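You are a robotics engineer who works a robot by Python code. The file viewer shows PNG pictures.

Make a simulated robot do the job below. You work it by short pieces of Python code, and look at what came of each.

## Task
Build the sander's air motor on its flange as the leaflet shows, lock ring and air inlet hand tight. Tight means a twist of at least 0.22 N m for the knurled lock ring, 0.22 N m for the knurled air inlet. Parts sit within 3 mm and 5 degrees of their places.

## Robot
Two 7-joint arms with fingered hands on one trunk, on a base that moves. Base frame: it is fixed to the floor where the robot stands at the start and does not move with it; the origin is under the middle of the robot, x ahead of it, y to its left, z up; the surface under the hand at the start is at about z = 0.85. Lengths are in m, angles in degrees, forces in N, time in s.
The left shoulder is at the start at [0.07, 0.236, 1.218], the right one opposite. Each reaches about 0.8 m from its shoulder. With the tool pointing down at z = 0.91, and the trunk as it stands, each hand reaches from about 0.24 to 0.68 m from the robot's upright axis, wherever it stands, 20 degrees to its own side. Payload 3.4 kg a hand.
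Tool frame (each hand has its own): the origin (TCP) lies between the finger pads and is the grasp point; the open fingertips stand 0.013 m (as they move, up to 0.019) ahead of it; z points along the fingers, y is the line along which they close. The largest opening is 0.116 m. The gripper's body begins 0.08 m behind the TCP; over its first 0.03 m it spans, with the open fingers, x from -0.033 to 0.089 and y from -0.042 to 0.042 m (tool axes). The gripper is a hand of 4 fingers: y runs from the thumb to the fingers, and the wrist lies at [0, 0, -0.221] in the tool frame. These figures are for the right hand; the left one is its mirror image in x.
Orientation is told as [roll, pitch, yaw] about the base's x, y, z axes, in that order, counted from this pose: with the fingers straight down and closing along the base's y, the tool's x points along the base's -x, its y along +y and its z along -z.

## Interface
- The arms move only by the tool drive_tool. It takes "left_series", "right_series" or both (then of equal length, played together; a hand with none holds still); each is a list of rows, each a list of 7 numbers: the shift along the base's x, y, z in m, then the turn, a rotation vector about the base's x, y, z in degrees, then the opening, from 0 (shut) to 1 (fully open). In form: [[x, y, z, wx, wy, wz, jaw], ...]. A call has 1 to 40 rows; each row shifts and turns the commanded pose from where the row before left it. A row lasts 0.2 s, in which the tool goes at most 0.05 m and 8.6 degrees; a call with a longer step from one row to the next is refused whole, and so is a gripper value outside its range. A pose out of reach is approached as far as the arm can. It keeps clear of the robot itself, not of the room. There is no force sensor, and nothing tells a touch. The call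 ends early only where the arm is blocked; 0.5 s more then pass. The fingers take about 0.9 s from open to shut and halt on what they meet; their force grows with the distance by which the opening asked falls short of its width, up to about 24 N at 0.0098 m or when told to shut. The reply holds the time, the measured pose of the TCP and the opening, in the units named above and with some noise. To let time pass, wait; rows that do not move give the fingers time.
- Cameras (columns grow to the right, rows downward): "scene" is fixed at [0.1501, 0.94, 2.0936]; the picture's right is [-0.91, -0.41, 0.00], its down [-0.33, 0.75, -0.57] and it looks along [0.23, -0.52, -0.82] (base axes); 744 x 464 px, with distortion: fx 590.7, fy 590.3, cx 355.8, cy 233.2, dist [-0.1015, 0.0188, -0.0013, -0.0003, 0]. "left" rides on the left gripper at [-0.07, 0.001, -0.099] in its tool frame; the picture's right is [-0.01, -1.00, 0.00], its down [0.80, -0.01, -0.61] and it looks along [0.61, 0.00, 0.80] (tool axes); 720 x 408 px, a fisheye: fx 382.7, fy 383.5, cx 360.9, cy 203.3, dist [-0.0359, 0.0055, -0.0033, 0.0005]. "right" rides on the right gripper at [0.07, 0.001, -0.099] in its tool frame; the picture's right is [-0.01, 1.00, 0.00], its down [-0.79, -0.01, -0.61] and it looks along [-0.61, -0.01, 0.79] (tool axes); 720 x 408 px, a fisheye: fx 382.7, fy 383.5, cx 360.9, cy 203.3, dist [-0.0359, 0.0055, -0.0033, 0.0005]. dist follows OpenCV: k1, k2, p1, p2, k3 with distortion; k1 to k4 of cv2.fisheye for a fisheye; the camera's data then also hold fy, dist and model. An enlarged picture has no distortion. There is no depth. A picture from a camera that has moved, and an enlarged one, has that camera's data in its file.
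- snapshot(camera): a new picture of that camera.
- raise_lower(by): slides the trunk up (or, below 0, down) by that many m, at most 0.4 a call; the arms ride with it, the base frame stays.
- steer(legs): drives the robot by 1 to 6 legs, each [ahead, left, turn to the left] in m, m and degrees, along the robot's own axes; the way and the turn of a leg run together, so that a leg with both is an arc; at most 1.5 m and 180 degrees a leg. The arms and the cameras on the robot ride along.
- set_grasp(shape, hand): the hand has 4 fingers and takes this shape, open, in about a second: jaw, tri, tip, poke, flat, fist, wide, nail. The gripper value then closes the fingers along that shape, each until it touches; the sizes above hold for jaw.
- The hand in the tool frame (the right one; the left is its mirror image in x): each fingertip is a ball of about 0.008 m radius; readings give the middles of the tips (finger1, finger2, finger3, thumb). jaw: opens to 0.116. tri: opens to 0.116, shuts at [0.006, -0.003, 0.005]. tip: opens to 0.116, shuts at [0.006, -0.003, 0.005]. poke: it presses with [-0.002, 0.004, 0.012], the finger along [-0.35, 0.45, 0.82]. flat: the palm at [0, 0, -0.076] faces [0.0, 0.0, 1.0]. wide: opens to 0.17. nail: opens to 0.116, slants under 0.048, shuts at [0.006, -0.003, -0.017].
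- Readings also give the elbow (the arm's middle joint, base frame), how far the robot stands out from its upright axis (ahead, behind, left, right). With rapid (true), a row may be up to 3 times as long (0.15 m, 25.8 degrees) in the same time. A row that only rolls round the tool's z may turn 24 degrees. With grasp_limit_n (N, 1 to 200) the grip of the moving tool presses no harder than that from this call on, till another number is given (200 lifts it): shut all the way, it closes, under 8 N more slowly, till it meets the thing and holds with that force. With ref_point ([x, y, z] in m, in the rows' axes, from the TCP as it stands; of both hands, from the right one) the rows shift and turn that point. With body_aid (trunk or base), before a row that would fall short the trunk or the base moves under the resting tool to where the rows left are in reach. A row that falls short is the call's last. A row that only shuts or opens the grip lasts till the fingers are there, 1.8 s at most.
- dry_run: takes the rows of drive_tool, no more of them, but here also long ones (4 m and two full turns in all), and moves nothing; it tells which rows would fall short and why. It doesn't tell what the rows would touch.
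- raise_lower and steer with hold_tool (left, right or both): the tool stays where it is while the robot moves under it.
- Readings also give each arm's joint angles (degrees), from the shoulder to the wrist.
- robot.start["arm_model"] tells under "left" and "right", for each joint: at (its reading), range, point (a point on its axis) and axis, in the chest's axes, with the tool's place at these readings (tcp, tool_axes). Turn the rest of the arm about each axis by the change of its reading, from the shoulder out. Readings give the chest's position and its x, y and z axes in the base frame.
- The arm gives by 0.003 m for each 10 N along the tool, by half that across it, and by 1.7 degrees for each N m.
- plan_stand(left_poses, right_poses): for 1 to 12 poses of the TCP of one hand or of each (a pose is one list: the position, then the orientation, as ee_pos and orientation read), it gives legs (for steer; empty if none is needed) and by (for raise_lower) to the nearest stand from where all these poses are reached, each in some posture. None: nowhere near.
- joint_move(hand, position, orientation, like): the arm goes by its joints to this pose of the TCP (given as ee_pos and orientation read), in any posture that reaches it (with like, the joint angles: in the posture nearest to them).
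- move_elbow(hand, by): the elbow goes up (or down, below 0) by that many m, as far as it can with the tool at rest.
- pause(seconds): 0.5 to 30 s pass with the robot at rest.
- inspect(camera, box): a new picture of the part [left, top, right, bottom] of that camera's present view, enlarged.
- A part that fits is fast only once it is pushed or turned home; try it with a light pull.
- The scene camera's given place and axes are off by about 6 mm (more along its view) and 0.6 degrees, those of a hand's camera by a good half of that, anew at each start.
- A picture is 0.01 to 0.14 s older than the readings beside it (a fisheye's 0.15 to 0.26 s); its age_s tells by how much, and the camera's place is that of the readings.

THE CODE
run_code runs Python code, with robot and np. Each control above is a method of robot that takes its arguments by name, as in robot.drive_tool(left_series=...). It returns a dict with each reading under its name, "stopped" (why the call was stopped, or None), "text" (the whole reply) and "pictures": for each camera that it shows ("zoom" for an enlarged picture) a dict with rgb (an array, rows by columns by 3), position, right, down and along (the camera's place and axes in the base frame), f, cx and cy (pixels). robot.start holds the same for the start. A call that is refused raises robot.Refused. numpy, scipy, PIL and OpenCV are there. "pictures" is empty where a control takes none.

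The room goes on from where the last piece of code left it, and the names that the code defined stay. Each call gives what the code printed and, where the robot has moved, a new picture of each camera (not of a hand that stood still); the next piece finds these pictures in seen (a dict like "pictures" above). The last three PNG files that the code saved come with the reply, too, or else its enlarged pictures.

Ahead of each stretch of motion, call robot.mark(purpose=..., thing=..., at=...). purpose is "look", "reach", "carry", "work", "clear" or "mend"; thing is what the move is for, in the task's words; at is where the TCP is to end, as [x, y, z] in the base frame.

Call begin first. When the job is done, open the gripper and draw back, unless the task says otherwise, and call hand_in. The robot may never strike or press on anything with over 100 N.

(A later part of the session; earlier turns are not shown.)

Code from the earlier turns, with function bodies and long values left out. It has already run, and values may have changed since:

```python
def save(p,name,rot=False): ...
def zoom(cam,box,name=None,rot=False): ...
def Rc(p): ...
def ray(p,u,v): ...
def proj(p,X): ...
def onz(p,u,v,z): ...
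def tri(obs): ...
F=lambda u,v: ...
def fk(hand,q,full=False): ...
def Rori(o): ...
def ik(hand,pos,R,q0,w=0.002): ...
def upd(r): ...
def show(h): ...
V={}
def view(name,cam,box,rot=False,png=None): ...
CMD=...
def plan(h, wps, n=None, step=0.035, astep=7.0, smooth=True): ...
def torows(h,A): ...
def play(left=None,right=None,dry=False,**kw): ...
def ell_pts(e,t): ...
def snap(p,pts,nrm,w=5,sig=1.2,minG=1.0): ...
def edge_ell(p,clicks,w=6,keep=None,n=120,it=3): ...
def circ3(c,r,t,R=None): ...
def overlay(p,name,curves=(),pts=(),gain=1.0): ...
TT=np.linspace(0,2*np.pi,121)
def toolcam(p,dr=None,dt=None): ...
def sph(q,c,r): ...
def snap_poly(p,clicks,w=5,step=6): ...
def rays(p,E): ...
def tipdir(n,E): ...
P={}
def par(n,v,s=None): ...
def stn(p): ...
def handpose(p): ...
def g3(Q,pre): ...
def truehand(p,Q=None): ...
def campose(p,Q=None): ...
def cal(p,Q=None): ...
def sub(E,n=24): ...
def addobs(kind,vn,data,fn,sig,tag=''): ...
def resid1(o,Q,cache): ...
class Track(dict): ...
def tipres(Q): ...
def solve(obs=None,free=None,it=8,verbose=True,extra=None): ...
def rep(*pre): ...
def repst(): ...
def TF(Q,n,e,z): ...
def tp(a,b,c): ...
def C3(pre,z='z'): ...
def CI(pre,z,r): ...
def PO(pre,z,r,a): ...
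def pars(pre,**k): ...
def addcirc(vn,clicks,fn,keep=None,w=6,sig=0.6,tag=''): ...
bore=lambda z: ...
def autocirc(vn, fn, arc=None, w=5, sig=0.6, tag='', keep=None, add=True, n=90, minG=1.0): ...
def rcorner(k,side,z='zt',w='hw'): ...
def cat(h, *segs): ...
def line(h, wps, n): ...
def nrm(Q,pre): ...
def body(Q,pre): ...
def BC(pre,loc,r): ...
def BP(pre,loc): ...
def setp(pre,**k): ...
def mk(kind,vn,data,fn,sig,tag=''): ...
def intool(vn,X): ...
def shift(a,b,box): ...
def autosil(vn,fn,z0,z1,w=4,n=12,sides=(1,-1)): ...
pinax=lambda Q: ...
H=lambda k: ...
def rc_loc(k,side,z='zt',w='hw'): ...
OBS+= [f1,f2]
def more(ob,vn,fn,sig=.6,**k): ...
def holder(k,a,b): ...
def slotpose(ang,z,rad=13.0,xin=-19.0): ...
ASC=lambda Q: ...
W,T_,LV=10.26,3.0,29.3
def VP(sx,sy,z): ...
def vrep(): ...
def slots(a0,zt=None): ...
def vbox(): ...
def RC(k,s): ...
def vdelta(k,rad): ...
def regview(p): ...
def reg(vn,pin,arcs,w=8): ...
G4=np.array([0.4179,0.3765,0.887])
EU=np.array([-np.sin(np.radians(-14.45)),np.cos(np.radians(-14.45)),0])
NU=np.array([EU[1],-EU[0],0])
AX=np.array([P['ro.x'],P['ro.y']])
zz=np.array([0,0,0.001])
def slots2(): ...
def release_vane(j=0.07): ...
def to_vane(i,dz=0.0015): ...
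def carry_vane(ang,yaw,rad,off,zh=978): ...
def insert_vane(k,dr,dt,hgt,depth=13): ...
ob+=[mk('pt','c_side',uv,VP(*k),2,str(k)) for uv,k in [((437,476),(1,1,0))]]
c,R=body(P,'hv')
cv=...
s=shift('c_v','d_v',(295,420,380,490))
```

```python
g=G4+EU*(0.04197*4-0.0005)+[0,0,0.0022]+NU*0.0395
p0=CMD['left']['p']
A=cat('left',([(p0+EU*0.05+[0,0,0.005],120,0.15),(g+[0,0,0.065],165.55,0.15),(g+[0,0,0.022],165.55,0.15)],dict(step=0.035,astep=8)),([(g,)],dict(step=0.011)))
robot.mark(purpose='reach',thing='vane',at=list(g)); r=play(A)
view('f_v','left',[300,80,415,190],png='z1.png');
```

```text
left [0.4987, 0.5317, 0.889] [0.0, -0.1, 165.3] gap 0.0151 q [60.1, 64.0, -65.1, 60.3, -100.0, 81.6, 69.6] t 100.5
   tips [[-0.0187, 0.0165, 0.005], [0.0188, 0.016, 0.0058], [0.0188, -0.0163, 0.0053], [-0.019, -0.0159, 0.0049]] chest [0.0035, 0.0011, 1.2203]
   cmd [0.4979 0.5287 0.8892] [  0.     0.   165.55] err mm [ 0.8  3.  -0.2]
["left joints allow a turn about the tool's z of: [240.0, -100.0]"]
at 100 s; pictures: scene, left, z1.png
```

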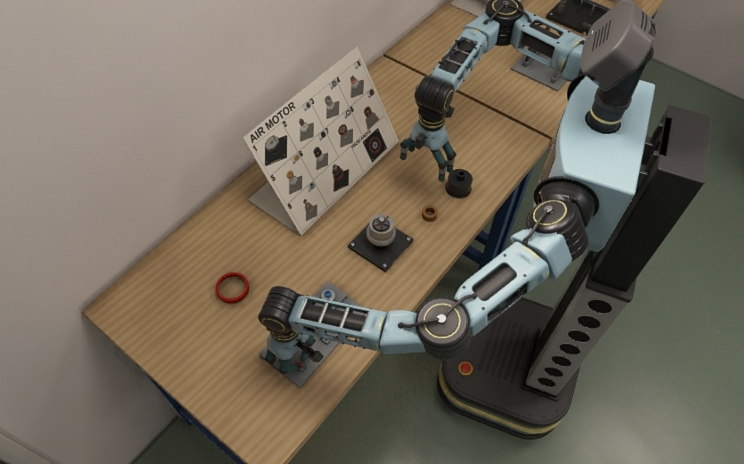

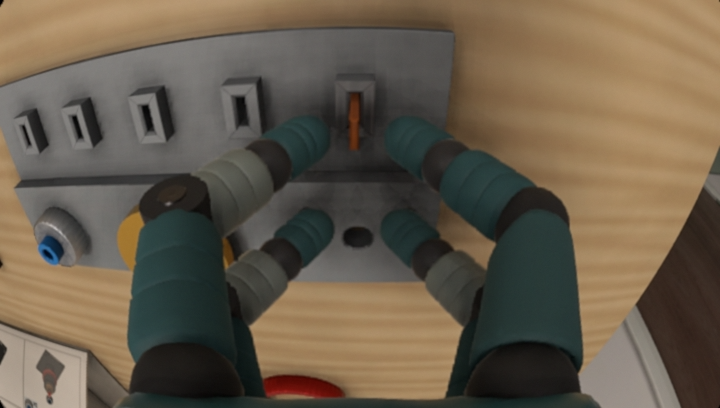

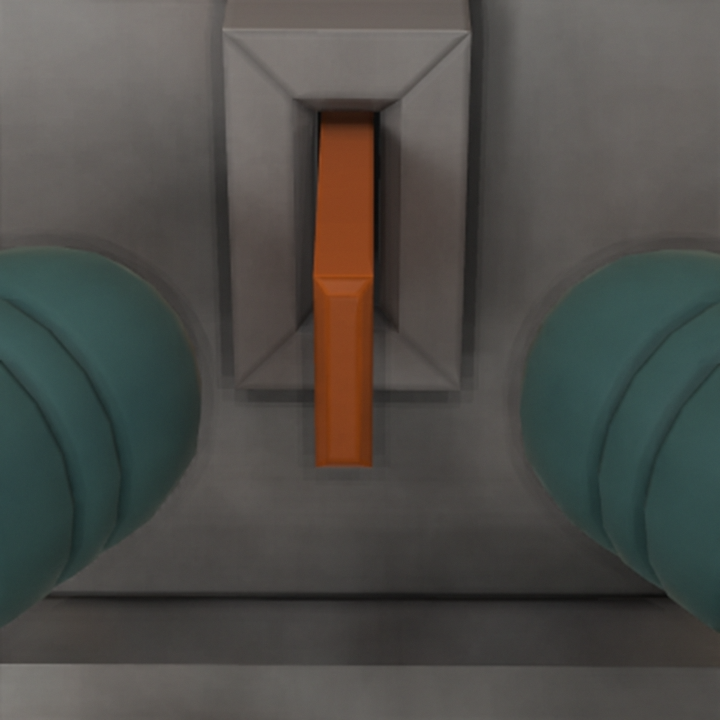

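```python
g=CMD['left']['p']-NU*0.0021-EU*0.0009-zz*0.3
r=play(plan('left',[(g,None,0.15)]))
view('g_v','left',[300,80,415,190],png='z3.png')
r=carry_vane(184.1,184.1,13.3,np.array([1.0,0.0,-0.4])/1000)
view('h_v','left',[300,55,415,175],png='z1.png'); view('h_side','right',[335,325,420,400],png='z2.png'); view('h_w','left',[260,40,460,220])
```

```text
left [0.496, 0.5297, 0.8895] [0.0, 0.0, 165.3] gap 0.0151 q [59.7, 64.8, -65.1, 61.8, -99.8, 81.5, 70.3] t 101.8
   tips [[-0.0187, 0.0165, 0.005], [0.0188, 0.016, 0.0058], [0.0188, -0.0163, 0.0053], [-0.019, -0.0159, 0.0049]] chest [0.0035, 0.0011, 1.2203]
   cmd [0.4957 0.5284 0.8889] [  0.     0.   165.55] err mm [0.3 1.3 0.6]
["left joints allow a turn about the tool's z of: [240.0, -100.0]"]
left [0.4962, 0.5296, 0.8895] [0.0, 0.0, 165.3] gap 0.0 q [59.7, 64.8, -65.1, 61.8, -99.8, 81.5, 70.3] t 102.9
   tips [[-0.0194, 0.0074, 0.0056], [0.0192, 0.0062, 0.0039], [0.0192, -0.0063, 0.0037], [-0.0185, -0.007, 0.0052]] chest [0.0036, 0.0013, 1.2202]
   cmd [0.4957 0.5284 0.8889] [  0.     0.   165.55] err mm [0.5 1.2 0.6]
["left joints allow a turn about the tool's z of: [240.0, -100.0]"]
left [0.4493, 0.1596, 0.9786] [0.0, -0.3, -175.8] gap 0.0 q [70.0, 44.0, -69.6, 108.6, -101.7, 100.3, 155.2] t 108.9
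   tips [[-0.0194, 0.0074, 0.0056], [0.0192, 0.0062, 0.0039], [0.0192, -0.0063, 0.0037], [-0.0185, -0.007, 0.0052]] chest [0.0046, 0.0008, 1.2167]
   cmd [0.4493 0.1578 0.9784] [  0.    0.  184.1] err mm [0.  1.8 0.2]
["left joints allow a turn about the tool's z of: [320.0, -20.0]"]
at 109 s; pictures: scene, left, z3.png, z1.png, z2.png
```

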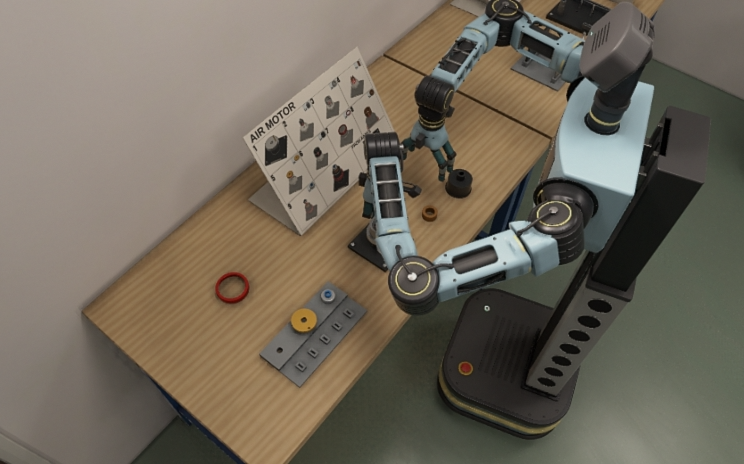

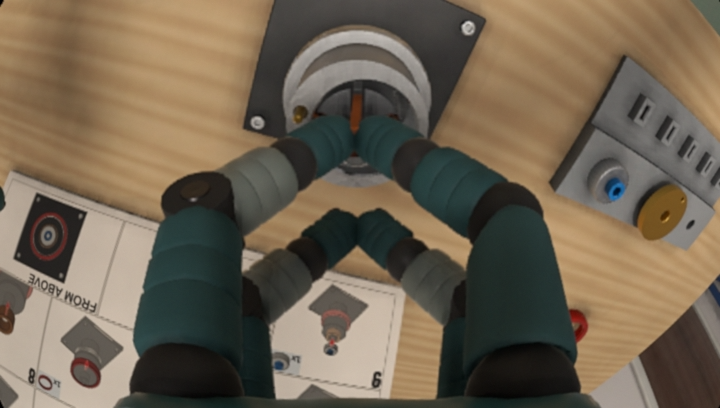

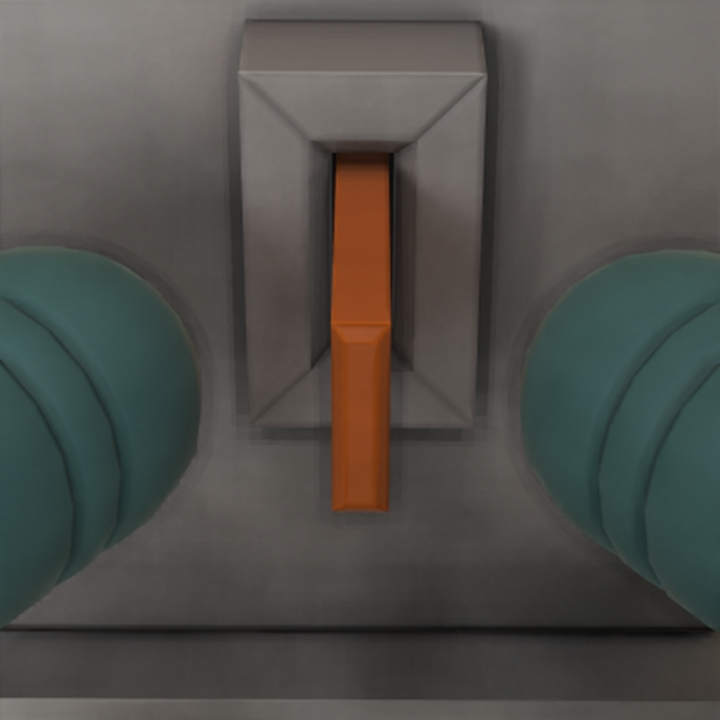

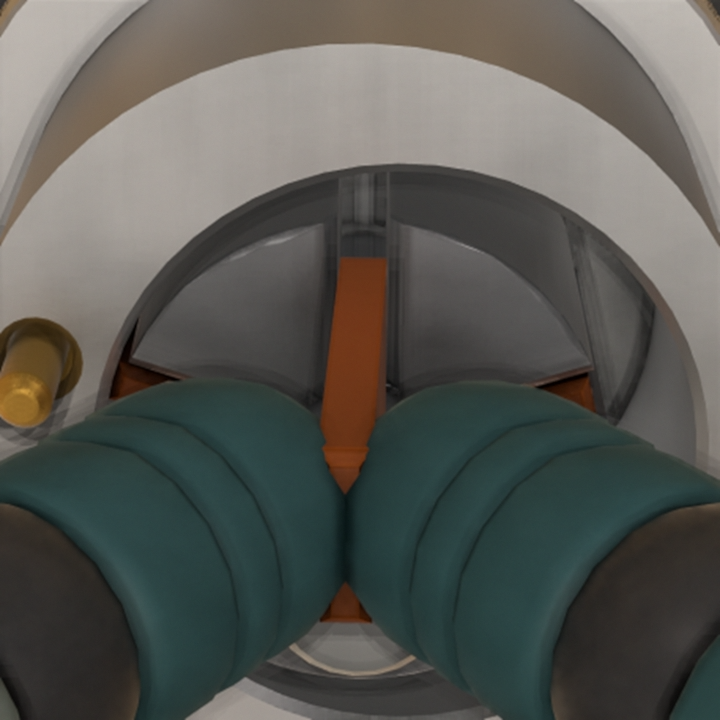

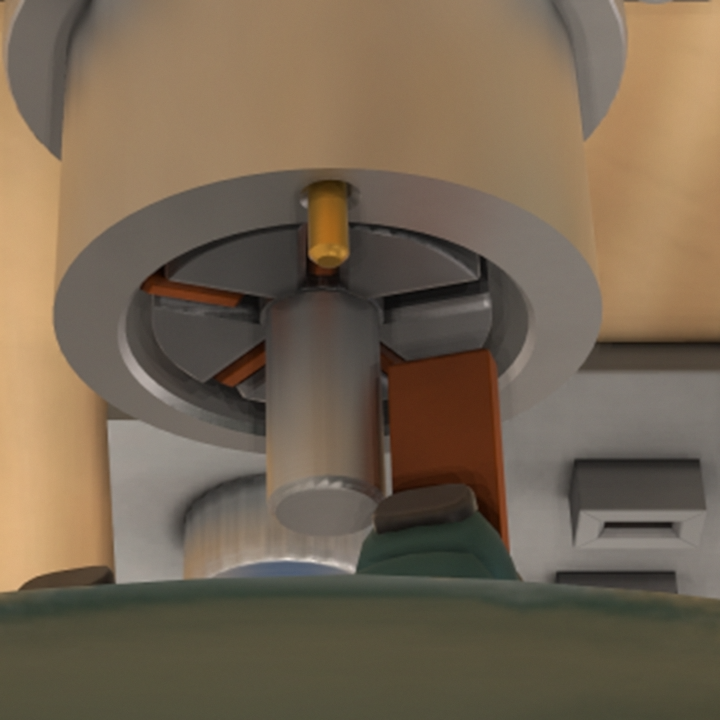

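```python
oo,E=reg('h_v',(19,407),[(130,235)])
oo,E=reg('h_side',(329,260),[(-200,-10)])
setp('hv',x=431,y=156,z=948,nx=0,ny=0,a=184)
ob=[mk('pt','h_v',uv,VP(*k),1.5,str(k)) for uv,k in [((340,257),(1,1,0)),((387,258),(1,-1,0)),((320,448),(1,1,LV)),((373,449),(1,-1,LV)),((319,621),(-1,1,LV)),((372,622),(-1,-1,LV))]]
ob+=[mk('pt','h_side',uv,VP(*k),2,str(k)) for uv,k in [((489,349),(1,1,0)),((390,367),(-1,1,0))]]
solve(ob,['hv.']); rep('hv'); d,hgt=vdelta(4,12.2)
c,R=body(P,'hv'); print('tool: bottom',intool('h_v',c),'top',intool('h_v',c+R[:,2]*LV))
cv=vbox()+slots2()+[circ3((np.array([P['ro.x'],P['ro.y'],P['ro.z']+z]))/1000,rr/1000,TT) for z,rr in((18.6,5.9),(0,17.8))]
overlay(cal('h_v'),'z1.png',cv,gain=1.5); overlay(cal('h_side'),'z2.png',cv,gain=1.5)
```

```text
rms/sig 0.62 bad: ['h_v:pin:2.8']
l@0.3794,0.1524,1.0771 [ 1.31 -0.38  0.36]
rms/sig 0.38 bad: []
r@0.3841,-0.1012,1.0863 [-0.33  0.39 -0.9 ]
rms/sig 0.75 bad: []
hv.x=431.51(0.08)  hv.y=156.68(0.08)  hv.z=947.37(0.15)  hv.nx=-0.98(0.17)  hv.ny=-1.60(0.18)  hv.a=183.86(0.45)
slot 4 ang 184.2 radial 12.80 tang -0.22 height 6.98 yaw err -0.4 tilt [1.1 1.5]
tool: bottom [-18.8406   0.0744  31.0278] top [-19.4357   0.8288   1.7436]
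at 109 s; pictures: z1.png, z2.png
```

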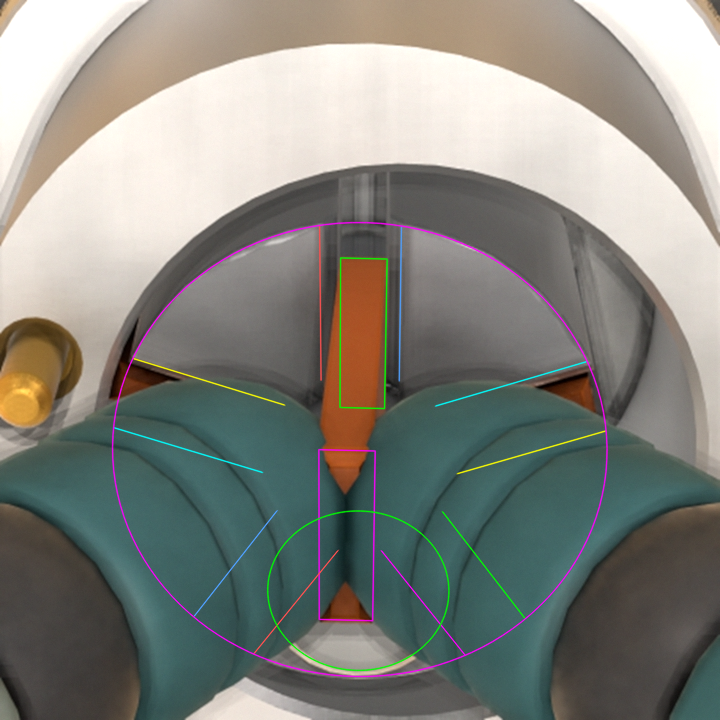

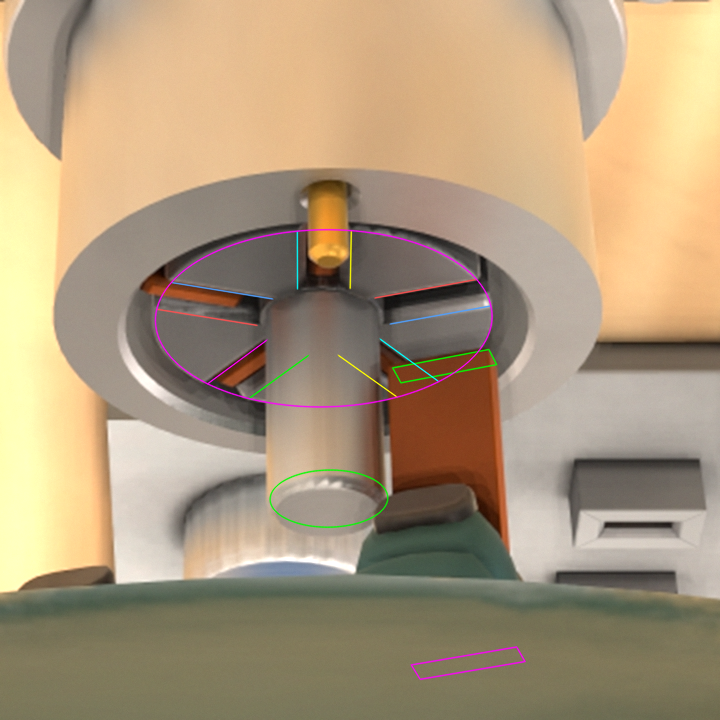

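```python
r=insert_vane(4,-0.7,0.0,7.0,14.5)
view('i_v','left',[300,55,415,175],png='z1.png'); s=shift('h_v','i_v',(305,420,390,500)); print(s)
if np.abs(s[0]).max()<8:
    r=release_vane(0.055)
    view('j_v','left',[300,45,415,165],png='z2.png'); view('j_side','right',[335,325,420,400],png='z3.png'); view('j_pl','left',[625,170,700,250]); view('j_in','left',[575,145,645,215])
```

```text
left [0.4483, 0.1589, 0.957] [0.0, -0.3, -175.8] gap 0.0 q [68.0, 44.1, -70.9, 108.1, -104.0, 97.9, 154.5] t 110.8
   tips [[-0.0194, 0.0074, 0.0056], [0.0192, 0.0062, 0.0039], [0.0192, -0.0063, 0.0037], [-0.0185, -0.007, 0.0052]] chest [0.0046, 0.0007, 1.2168]
   cmd [0.45   0.1579 0.9569] [  0.    0.  184.1] err mm [-1.7  1.   0.1]
["left joints allow a turn about the tool's z of: [320.0, -20.0]"]
(array([0.27, 0.36], dtype=float32), 0.959)
left [0.4494, 0.1597, 0.9935] [0.0, -0.2, -175.8] gap 0.0139 q [71.3, 43.8, -68.3, 108.6, -100.3, 102.2, 155.4] t 113.2
   tips [[-0.019, 0.0149, 0.0036], [0.019, 0.0158, 0.0055], [0.0197, -0.0147, 0.0051], [-0.0192, -0.0143, 0.0048]] chest [0.0046, 0.0008, 1.2167]
   cmd [0.45   0.1579 0.9939] [  0.    0.  184.1] err mm [-0.6  1.8 -0.4]
["left joints allow a turn about the tool's z of: [320.0, -20.0]"]
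at 113 s; pictures: scene, left, z1.png, z2.png, z3.png
```

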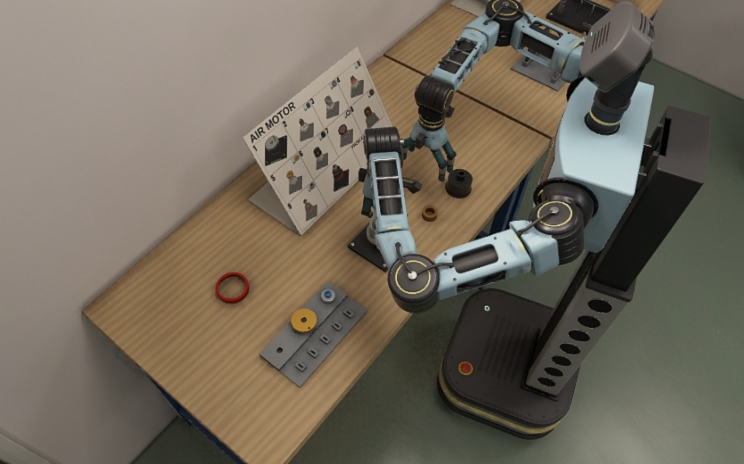

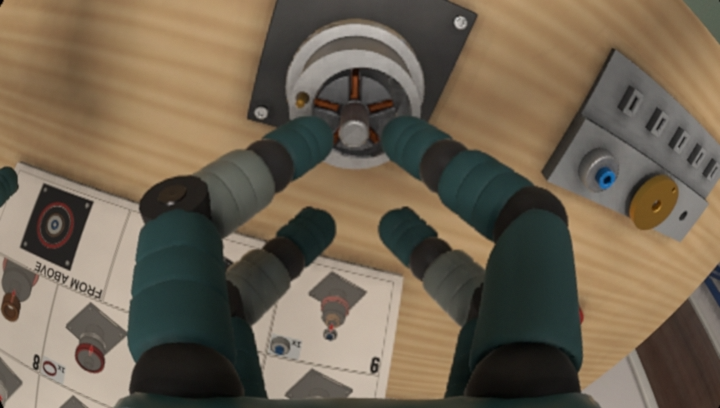

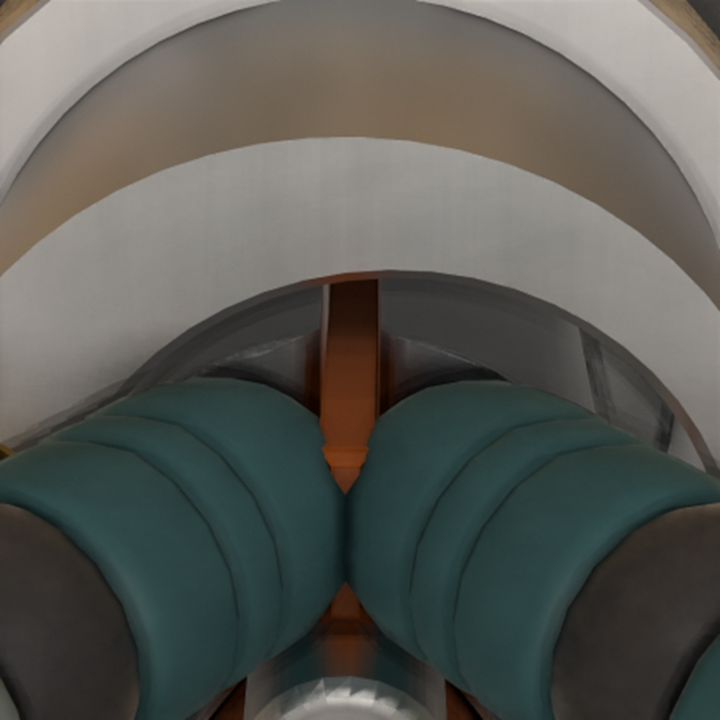

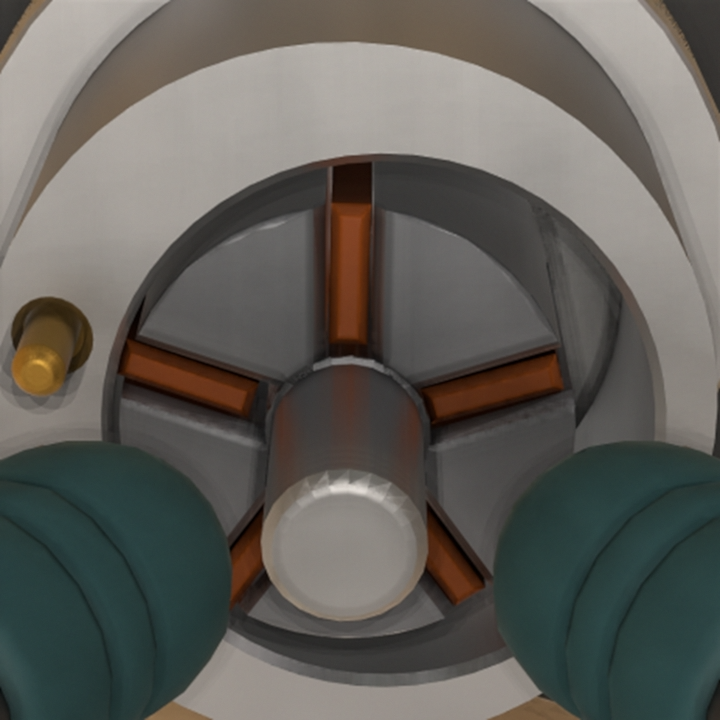

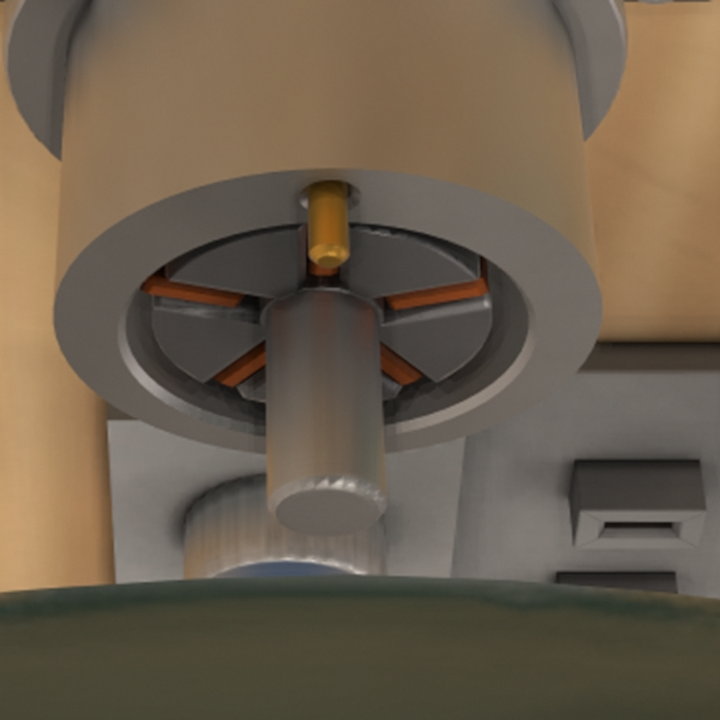

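```python
par('pl.zb',874)
E1=snap_poly(V['A_pl'],[(64,380),(85,285),(140,205),(230,143),(330,116),(400,119)],w=4); addobs('circ','A_pl',sub(E1),CI('pl','zb','r'),1,'plb')
E2=snap_poly(V['B_pl'],[(33,410),(60,325),(130,240),(230,175),(340,143),(420,148)],w=4); addobs('circ','B_pl',sub(E2),CI('pl','zb','r'),1,'plb')
solve(); rep('pl','inl','tray','left')
g=np.array([P['pl.x'],P['pl.y'],925])/1000
p0=CMD['left']['p']
A=plan('left',[(p0+EU*0.05+[0,0,0.005],165,0.3),(g+[0,0,0.04],55.5,0.9),(g,55.5,1.0)],step=0.035,astep=8)
robot.mark(purpose='reach',thing='end plate',at=list(g)); r=play(A)
r=upd(robot.set_grasp(shape='jaw',hand='left')); CMD['left']['j']=1.0
view('k_pl','left',[270,55,450,200],png='z1.png');
```

```text
rms/sig 1.21 bad: ["s_tray:('n2', 'e2', 'zU'):2.5", "r_tray:('n1', 'e2', 'zT'):3.3", 'B_rot:rb:1.7', 'O_v:pin:2.4', 'O_w:as:1.2', 'A_pl:plb:6.7']
pl.x=517.32(0.48)  pl.y=437.61(0.44)  pl.z=882.13(0.49)  pl.r=28.99(0.04)  pl.rh=7.03(0.02)  pl.hr=23.79(0.04)  pl.ha=145.53(0.12)  pl.hrad=3.10(0.02)  pl.zb=873.97(0.50)
inl.x=496.00(0.56)  inl.y=355.12(0.58)  inl.z=885.82(0.70)  inl.r=8.00(0.00)
tray.phi=-14.49(0.09)  tray.n1=421.33(0.87)  tray.n2=361.55(0.89)  tray.n3=302.10(0.93)  tray.e1=672.98(0.77)  tray.e2=433.28(0.73)  tray.zU=864.22(0.48)  tray.zL=855.19(0.72)  tray.zT=850.26(0.48)
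left.tx=-4.16(0.39)  left.rx=0.19(0.07)  left.ty=-1.29(0.32)  left.ry=0.14(0.08)  left.tz=-2.70(0.44)  left.rz=0.02(0.08)
left [0.5163, 0.4398, 0.9237] [-0.1, 0.2, 55.4] gap 0.1161 q [68.6, 63.2, -72.0, 75.2, -98.8, 86.0, -23.7] t 117.4
   tips [[-0.0185, 0.0664, 0.0052], [0.0196, 0.0658, 0.0052], [0.0187, -0.0657, 0.005], [-0.0203, -0.0668, 0.0053]] chest [0.0032, 0.0024, 1.2161]
   cmd [0.5173 0.4376 0.925 ] [ 0.   0.  55.5] err mm [-1.   2.2 -1.3]
["left joints allow a turn about the tool's z of: [140.0, -190.0]"]
at 118 s; pictures: scene, left, z1.png
```

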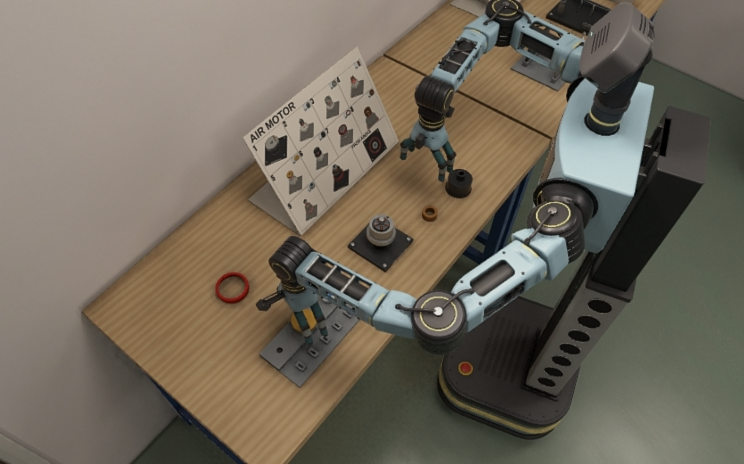

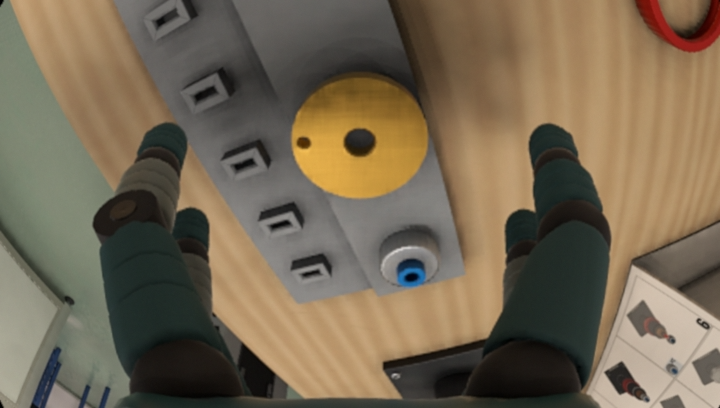

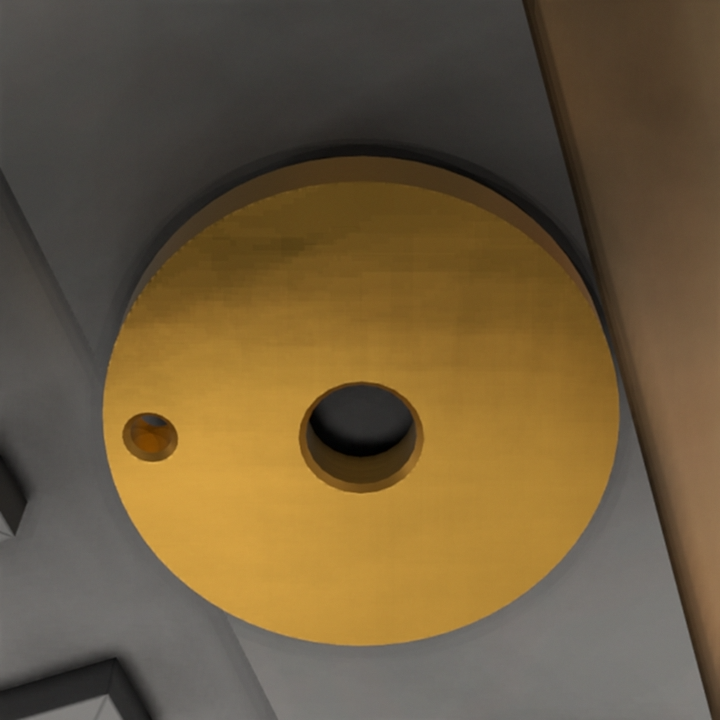

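```python
OBS[:]=[o for o in OBS if not(o['v']=='A_pl' and o['tag']=='plb')]
addcirc('k_pl',[(103,415),(360,181),(619,415),(360,646),(180,250),(545,578)],CI('pl','z','r'),w=3,tag='pl')
addcirc('k_pl',[(299,437),(361,381),(424,437),(361,493),(317,398),(405,477)],CI('pl','z','rh'),w=3,tag='plh')
addobs('pt','k_pl',(150,437),PO('pl','z','hr','ha'),1,'plp')
E2=snap_poly(V['k_pl'],[(160,252),(250,180),(360,156),(470,181),(560,250)],w=3); addobs('circ','k_pl',sub(E2),CI('pl','zb','r'),1,'plb')
view('k_in','left',[370,215,450,295],png='z2.png'); view('k_ring','left',[630,0,720,60],png='z3.png')
solve(); rep('pl','left')
def goto_rel(vn,X,loc,h='left'):
    t,R=truehand(V[vn]); d=np.array(X)/1000-(t+R@np.array(loc)/1000); print('delta mm',(d*1000).round(1),'true-cmd',((t-CMD[h]['p'])*1000).round(1)); return CMD[h]['p']+d
g=goto_rel('k_pl',[P['pl.x'],P['pl.y'],(P['pl.z']+P['pl.zb'])/2-0.7],[0,0,4.6])
A=cat('left',([(g+[0,0,0.016],None,0.62)],dict(n=3)),([(g,None,0.58)],dict(step=0.008)))
robot.mark(purpose='reach',thing='end plate',at=list(g)); r=play(A)
view('l_pl','left',[230,90,490,310],png='z1.png');
```

```text
rms/sig 0.69 bad: ["s_tray:('n2', 'e2', 'zU'):2.6", "r_tray:('n1', 'e2', 'zT'):3.3", 'B_rot:rb:1.7', 'O_v:pin:2.4', 'O_w:as:1.2']
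pl.x=517.51(0.44)  pl.y=437.70(0.40)  pl.z=882.17(0.47)  pl.r=28.98(0.04)  pl.rh=7.03(0.01)  pl.hr=23.79(0.04)  pl.ha=145.47(0.12)  pl.hrad=3.10(0.02)  pl.zb=874.20(0.48)
left.tx=-4.13(0.36)  left.rx=0.21(0.06)  left.ty=-1.27(0.31)  left.ry=0.12(0.08)  left.tz=-2.73(0.42)  left.rz=0.01(0.08)
delta mm [ -0.1  -2.2 -41. ] true-cmd [ 0.3  2.3 -2. ]
left [0.5174, 0.4383, 0.8827] [-0.2, 0.0, 55.5] gap 0.067 q [64.7, 61.3, -73.2, 72.7, -99.7, 80.8, -24.1] t 120.0
   tips [[-0.0192, 0.0407, 0.0046], [0.0191, 0.0406, 0.0054], [0.0193, -0.0418, 0.0052], [-0.0193, -0.0426, 0.0047]] chest [0.0032, 0.0024, 1.2161]
   cmd [0.5172 0.4354 0.884 ] [ 0.   0.  55.5] err mm [ 0.2  2.9 -1.3]
["left joints allow a turn about the tool's z of: [140.0, -190.0]"]
at 120 s; pictures: scene, left, z2.png, z3.png, z1.png
```

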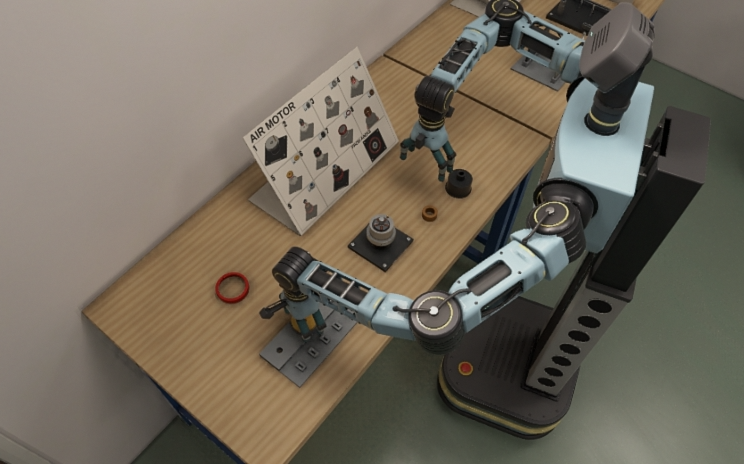

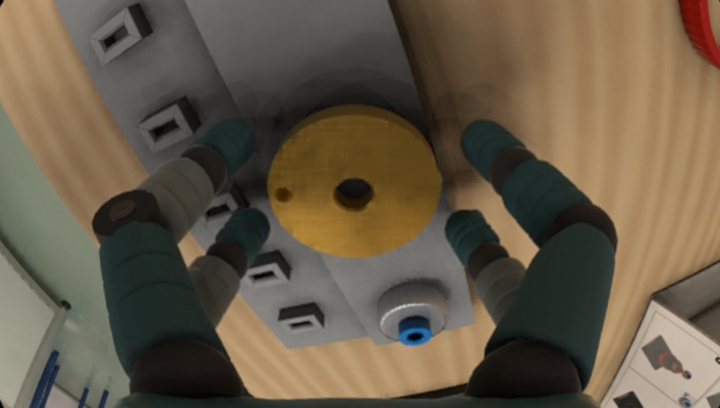

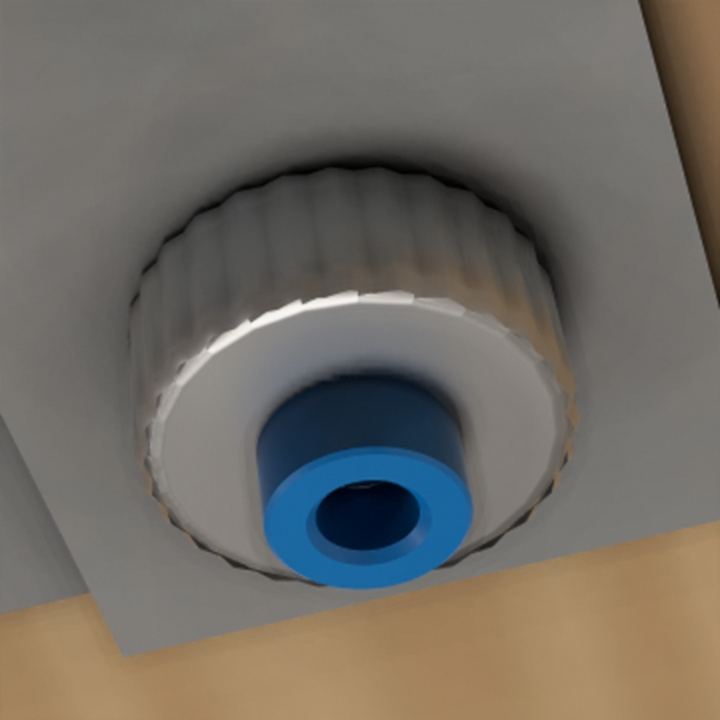

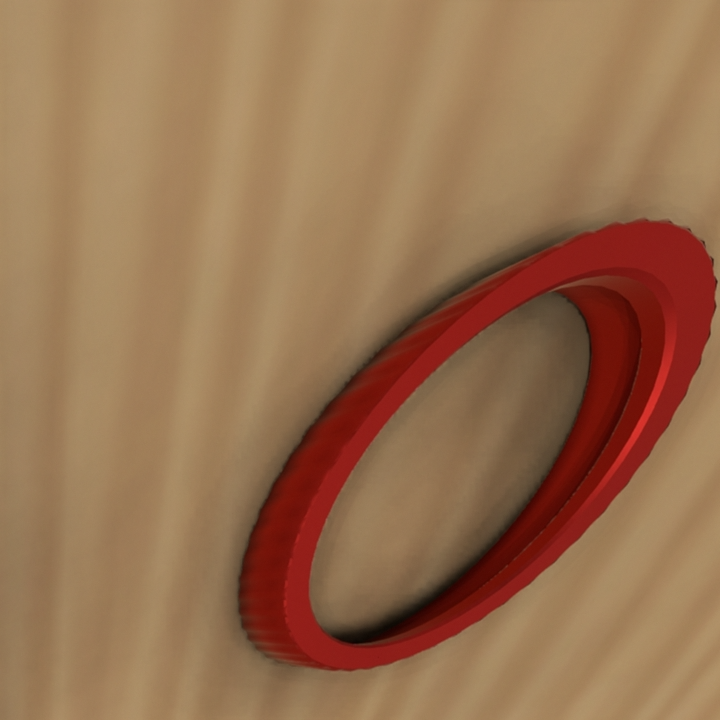

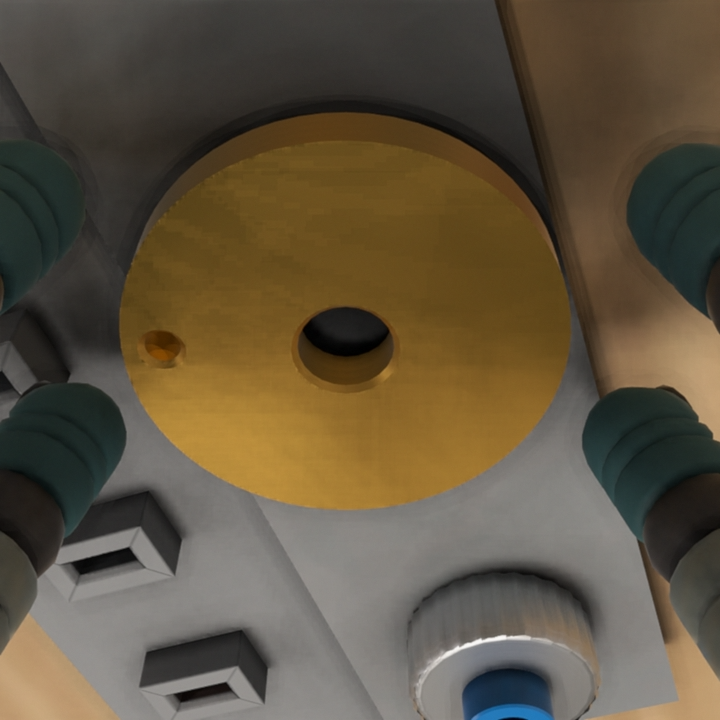

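```python
addcirc('l_pl',[(120,320),(345,140),(570,325),(345,510),(185,192),(505,458)],CI('pl','z','r'),w=3,tag='pl')
addobs('pt','l_pl',(162,348),PO('pl','z','hr','ha'),1.5,'plp')
solve(verbose=False); c=intool('l_pl',C3('pl')(P)); print('plate top in tool',c)
if abs(c[2]-0.0)<1.2 and np.abs(c[:2]).max()<2:
    r=play(plan('left',[(None,None,0)]),grasp_limit_n=16)
    view('m_pl0','left',[230,90,490,310],png='z1.png')
    p0=CMD['left']['p'].copy()
    robot.mark(purpose='carry',thing='end plate',at=[0.4443,0.1574,0.975])
    r=play(plan('left',[(p0+zz*8,)],step=0.003))
    view('m_pl','left',[230,90,490,310],png='z2.png'); print(shift('m_pl0','m_pl',(120,290,420,410)))
```

```text
plate top in tool [0.1164 0.9921 1.0211]
left [0.518, 0.4359, 0.8825] [-0.2, 0.1, 55.5] gap 0.0412 q [64.7, 61.3, -73.2, 72.8, -99.7, 80.9, -24.0] t 122.5
   tips [[-0.02, 0.0291, 0.0044], [0.0194, 0.0285, 0.0043], [0.0195, -0.0283, 0.0044], [-0.019, -0.0266, 0.0045]] chest [0.0034, 0.0027, 1.2161]
   cmd [0.5172 0.4354 0.884 ] [ 0.   0.  55.5] err mm [ 0.8  0.5 -1.5]
["left joints allow a turn about the tool's z of: [140.0, -190.0]"]
left [0.5166, 0.4368, 0.8903] [-0.2, 0.1, 55.5] gap 0.0412 q [65.4, 61.8, -72.8, 73.7, -99.6, 82.0, -23.7] t 123.7
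   tips [[-0.02, 0.0291, 0.0044], [0.0194, 0.0285, 0.0043], [0.0195, -0.0283, 0.0044], [-0.019, -0.0266, 0.0045]] chest [0.0035, 0.0027, 1.2161]
   cmd [0.5172 0.4354 0.892 ] [ 0.   0.  55.5] err mm [-0.6  1.4 -1.7]
["left joints allow a turn about the tool's z of: [140.0, -190.0]"]
(array([ 0.29, -0.98], dtype=float32), 0.926)
at 124 s; pictures: scene, left, z1.png, z2.png
```

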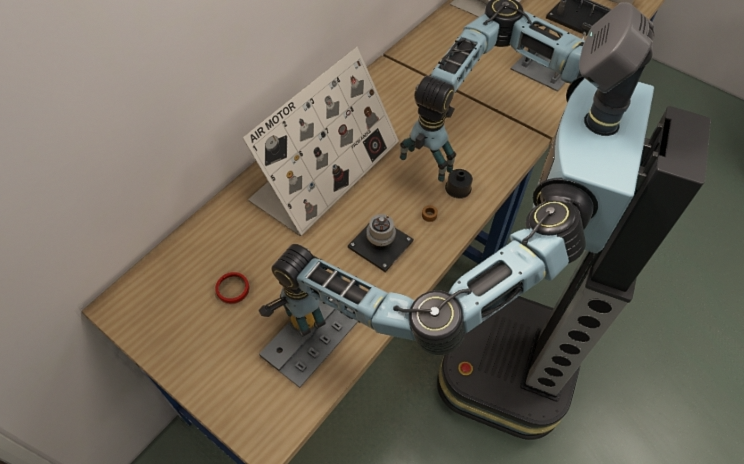

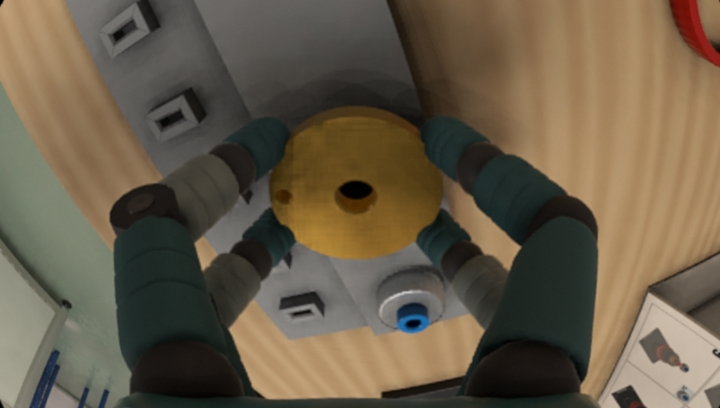

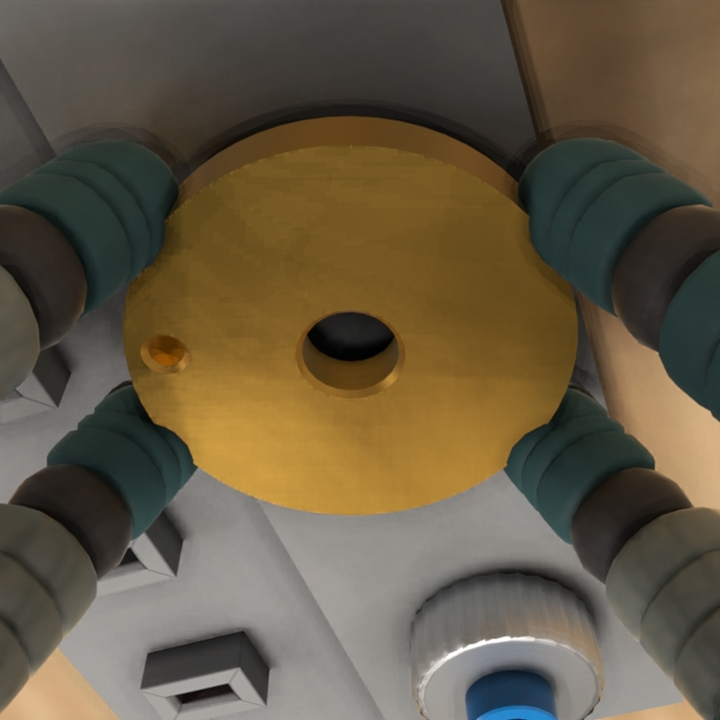

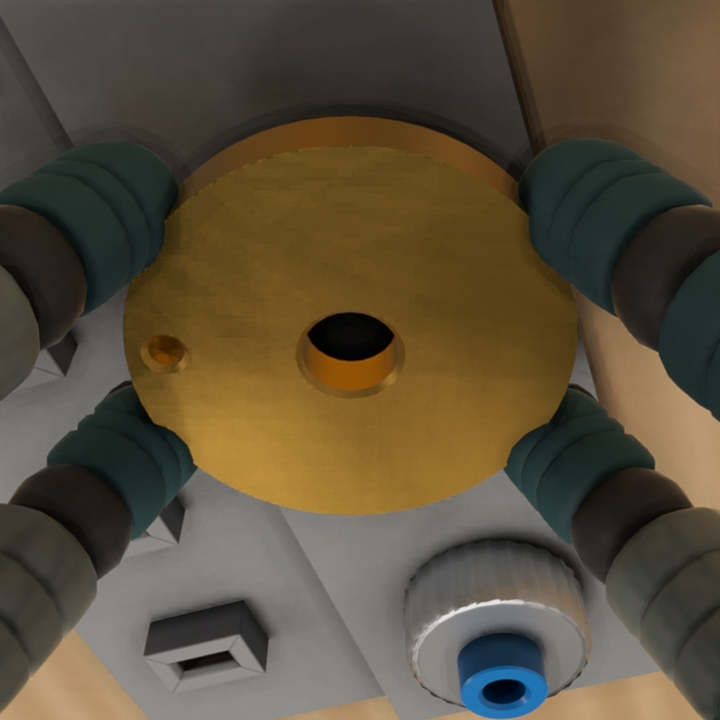

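```python
p0=CMD['left']['p'].copy(); yw=55.5+(255.07-145.47)
T=np.r_[AX,976]/1000-np.array([0.3,0.6,0])/1000
A=cat('left',([(p0+zz*70,62),(T+zz*17+EU*0.05,yw-8),(T+zz*17,yw)],dict(step=0.025,astep=7)),([(T,)],dict(step=0.009)))
robot.mark(purpose='carry',thing='end plate',at=list(T)); r=play(A)
view('n_pl','left',[240,30,480,280],png='z1.png'); view('n_side','right',[330,300,425,400],png='z2.png');
```

```text
left [0.443, 0.1583, 0.9752] [0.2, 0.0, 165.1] gap 0.0412 q [70.3, 44.7, -70.5, 110.0, -101.4, 99.4, 137.1] t 129.6
   tips [[-0.02, 0.0278, 0.0034], [0.0194, 0.0285, 0.0043], [0.0195, -0.0283, 0.0044], [-0.019, -0.0266, 0.0045]] chest [0.0038, 0.0011, 1.2157]
   cmd [0.444  0.1568 0.976 ] [  0.    0.  165.1] err mm [-1.   1.5 -0.8]
["left joints allow a turn about the tool's z of: [310.0, -40.0]"]
at 130 s; pictures: scene, left, z1.png, z2.png
```

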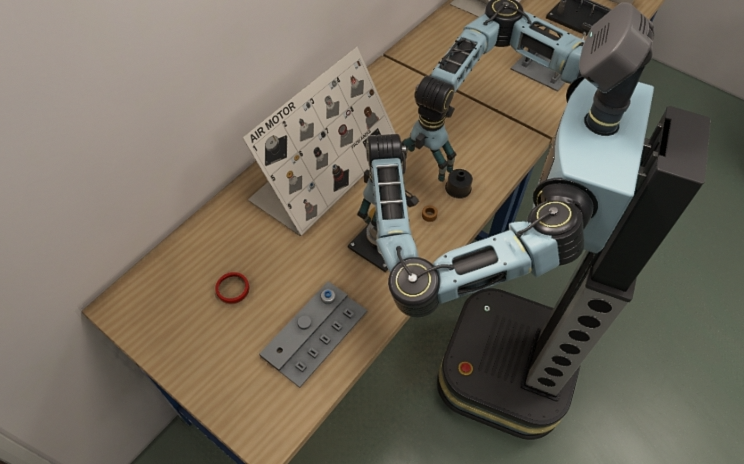

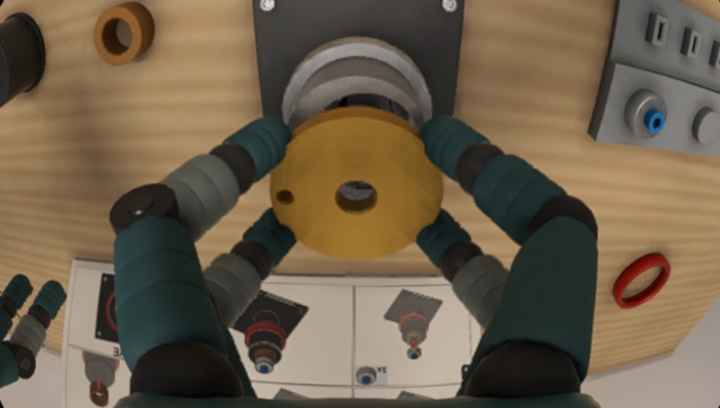

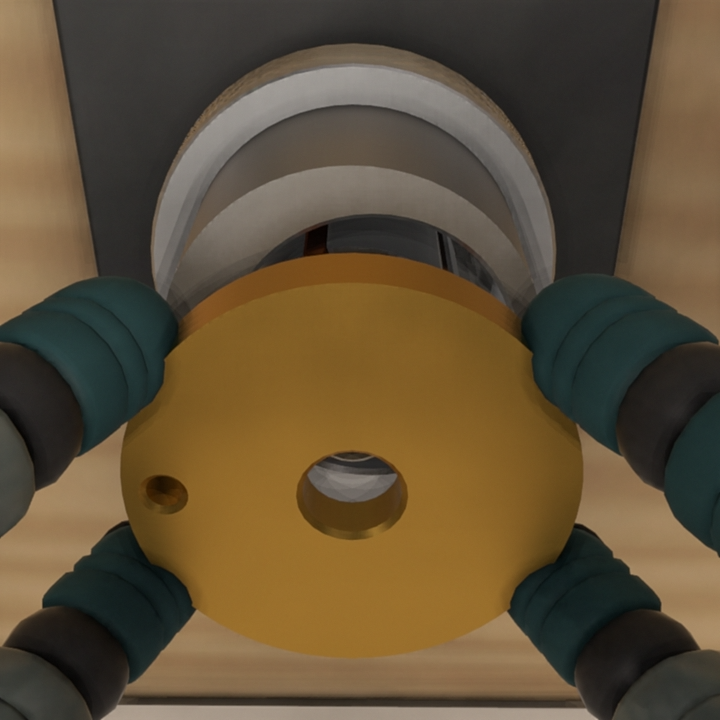

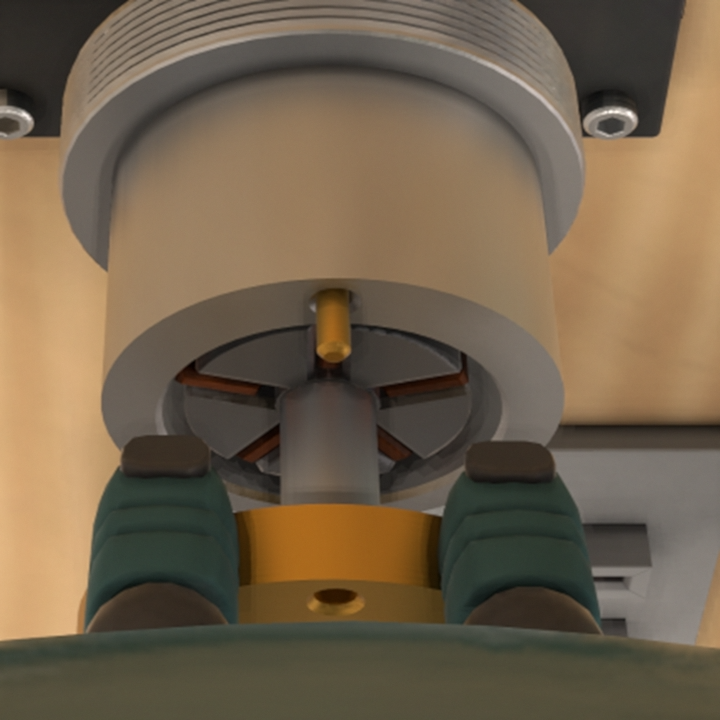

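```python
oo1,E=reg('n_side',(333,353),[(-200,-10)])
def reg2(vn,obs):
    s=stn(V[vn]); solve(obs,[s]); print(s,g3(P,s+'.t').round(2))
oo2=[mk('circ','n_pl',sub(snap_poly(V['n_pl'],[(185,255),(230,207),(290,175),(355,165),(420,176),(480,208),(522,255)],w=3)),ASC,.7,'as'),
     mk('circ','n_pl',sub(snap_poly(V['n_pl'],[(205,190),(240,145),(295,114),(355,104),(415,115),(468,147),(503,190)],w=3)),lambda Q:(C3('as')(Q)-[0,0,30],Q['cyl.r']),1.5,'asb')]
reg2('n_pl',oo2)
setp('hp',x=444,y=157,z=974,nx=0,ny=0,a=255)
E1,_=edge_ell(V['n_pl'],[(121,470),(352,282),(583,475),(352,658),(190,335),(500,615)],3,keep=lambda u,v:(190<u<510) or (430<v<510))
E2,_=edge_ell(V['n_pl'],[(296,495),(352,451),(408,495),(352,540),(313,463),(391,527)],3)
ob=[mk('circ','n_pl',sub(E1,30),BC('hp',(0,0,0),'pl.r'),.6,'top'),mk('circ','n_pl',sub(E2),BC('hp',(0,0,0),'pl.rh'),.8,'hole'),mk('pt','n_pl',(164,494),BP('hp',(23.8,0,0)),1,'ph'),
    mk('pt','n_side',(336,601),BP('hp',(23.8,0,0)),1,'ph2'),mk('circ','n_side',snap_poly(V['n_side'],[(245,512),(290,505),(335,503),(385,507),(435,516)],w=3,step=12),BC('hp',(0,0,-8),'pl.r'),1,'bot')]
solve(ob+oo2,['hp.',stn(V['n_pl'])]); rep('hp'); c,R=body(P,'hp')
d1=c-R[:,2]*8-[P['ro.x'],P['ro.y'],P['as.z']]; d2=c+R@[23.8,0,-8]-PO('fl','zp','pr','pa')(P); print(d1,d2,intool('n_pl',c))
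# shaft's top from the earlier views
print(tri([(cal('W_v'),378,566),(cal('h_side'),326,511)])[0]*1000, tri([(cal('Q_v'),357,558),(cal('h_side'),326,511)])[0]*1000)
cv=[circ3((c+R[:,2]*z)/1000,r/1000,TT,R) for z,r in ((0,29),(-8,29))]+[circ3(C3('as')(P)/1000,0.029,TT),circ3(np.array([P['ro.x'],P['ro.y'],959])/1000,0.0059,TT)]
overlay(cal('n_pl'),'z1.png',cv,gain=1.3); overlay(cal('n_side'),'z2.png',cv,gain=1.3)
```

```text
rms/sig 0.17 bad: []
r@0.3841,-0.1008,1.0845 [-0.1   0.13  0.62]
rms/sig 0.88 bad: []
l@0.3773,0.1746,1.0732 [-0.3   0.35  0.38]
rms/sig 0.66 bad: []
hp.x=445.22(0.06)  hp.y=157.35(0.05)  hp.z=975.06(0.08)  hp.nx=0.49(0.11)  hp.ny=0.13(0.14)  hp.a=254.71(0.24)
[ 0.8664 -0.0731 26.552 ] [ 0.5028  0.2479 20.103 ] [ 0.3682  0.1677 -0.0377]
[444.5545 157.537  960.151 ] [444.5289 157.374  960.2253]
at 130 s; pictures: z1.png, z2.png
```

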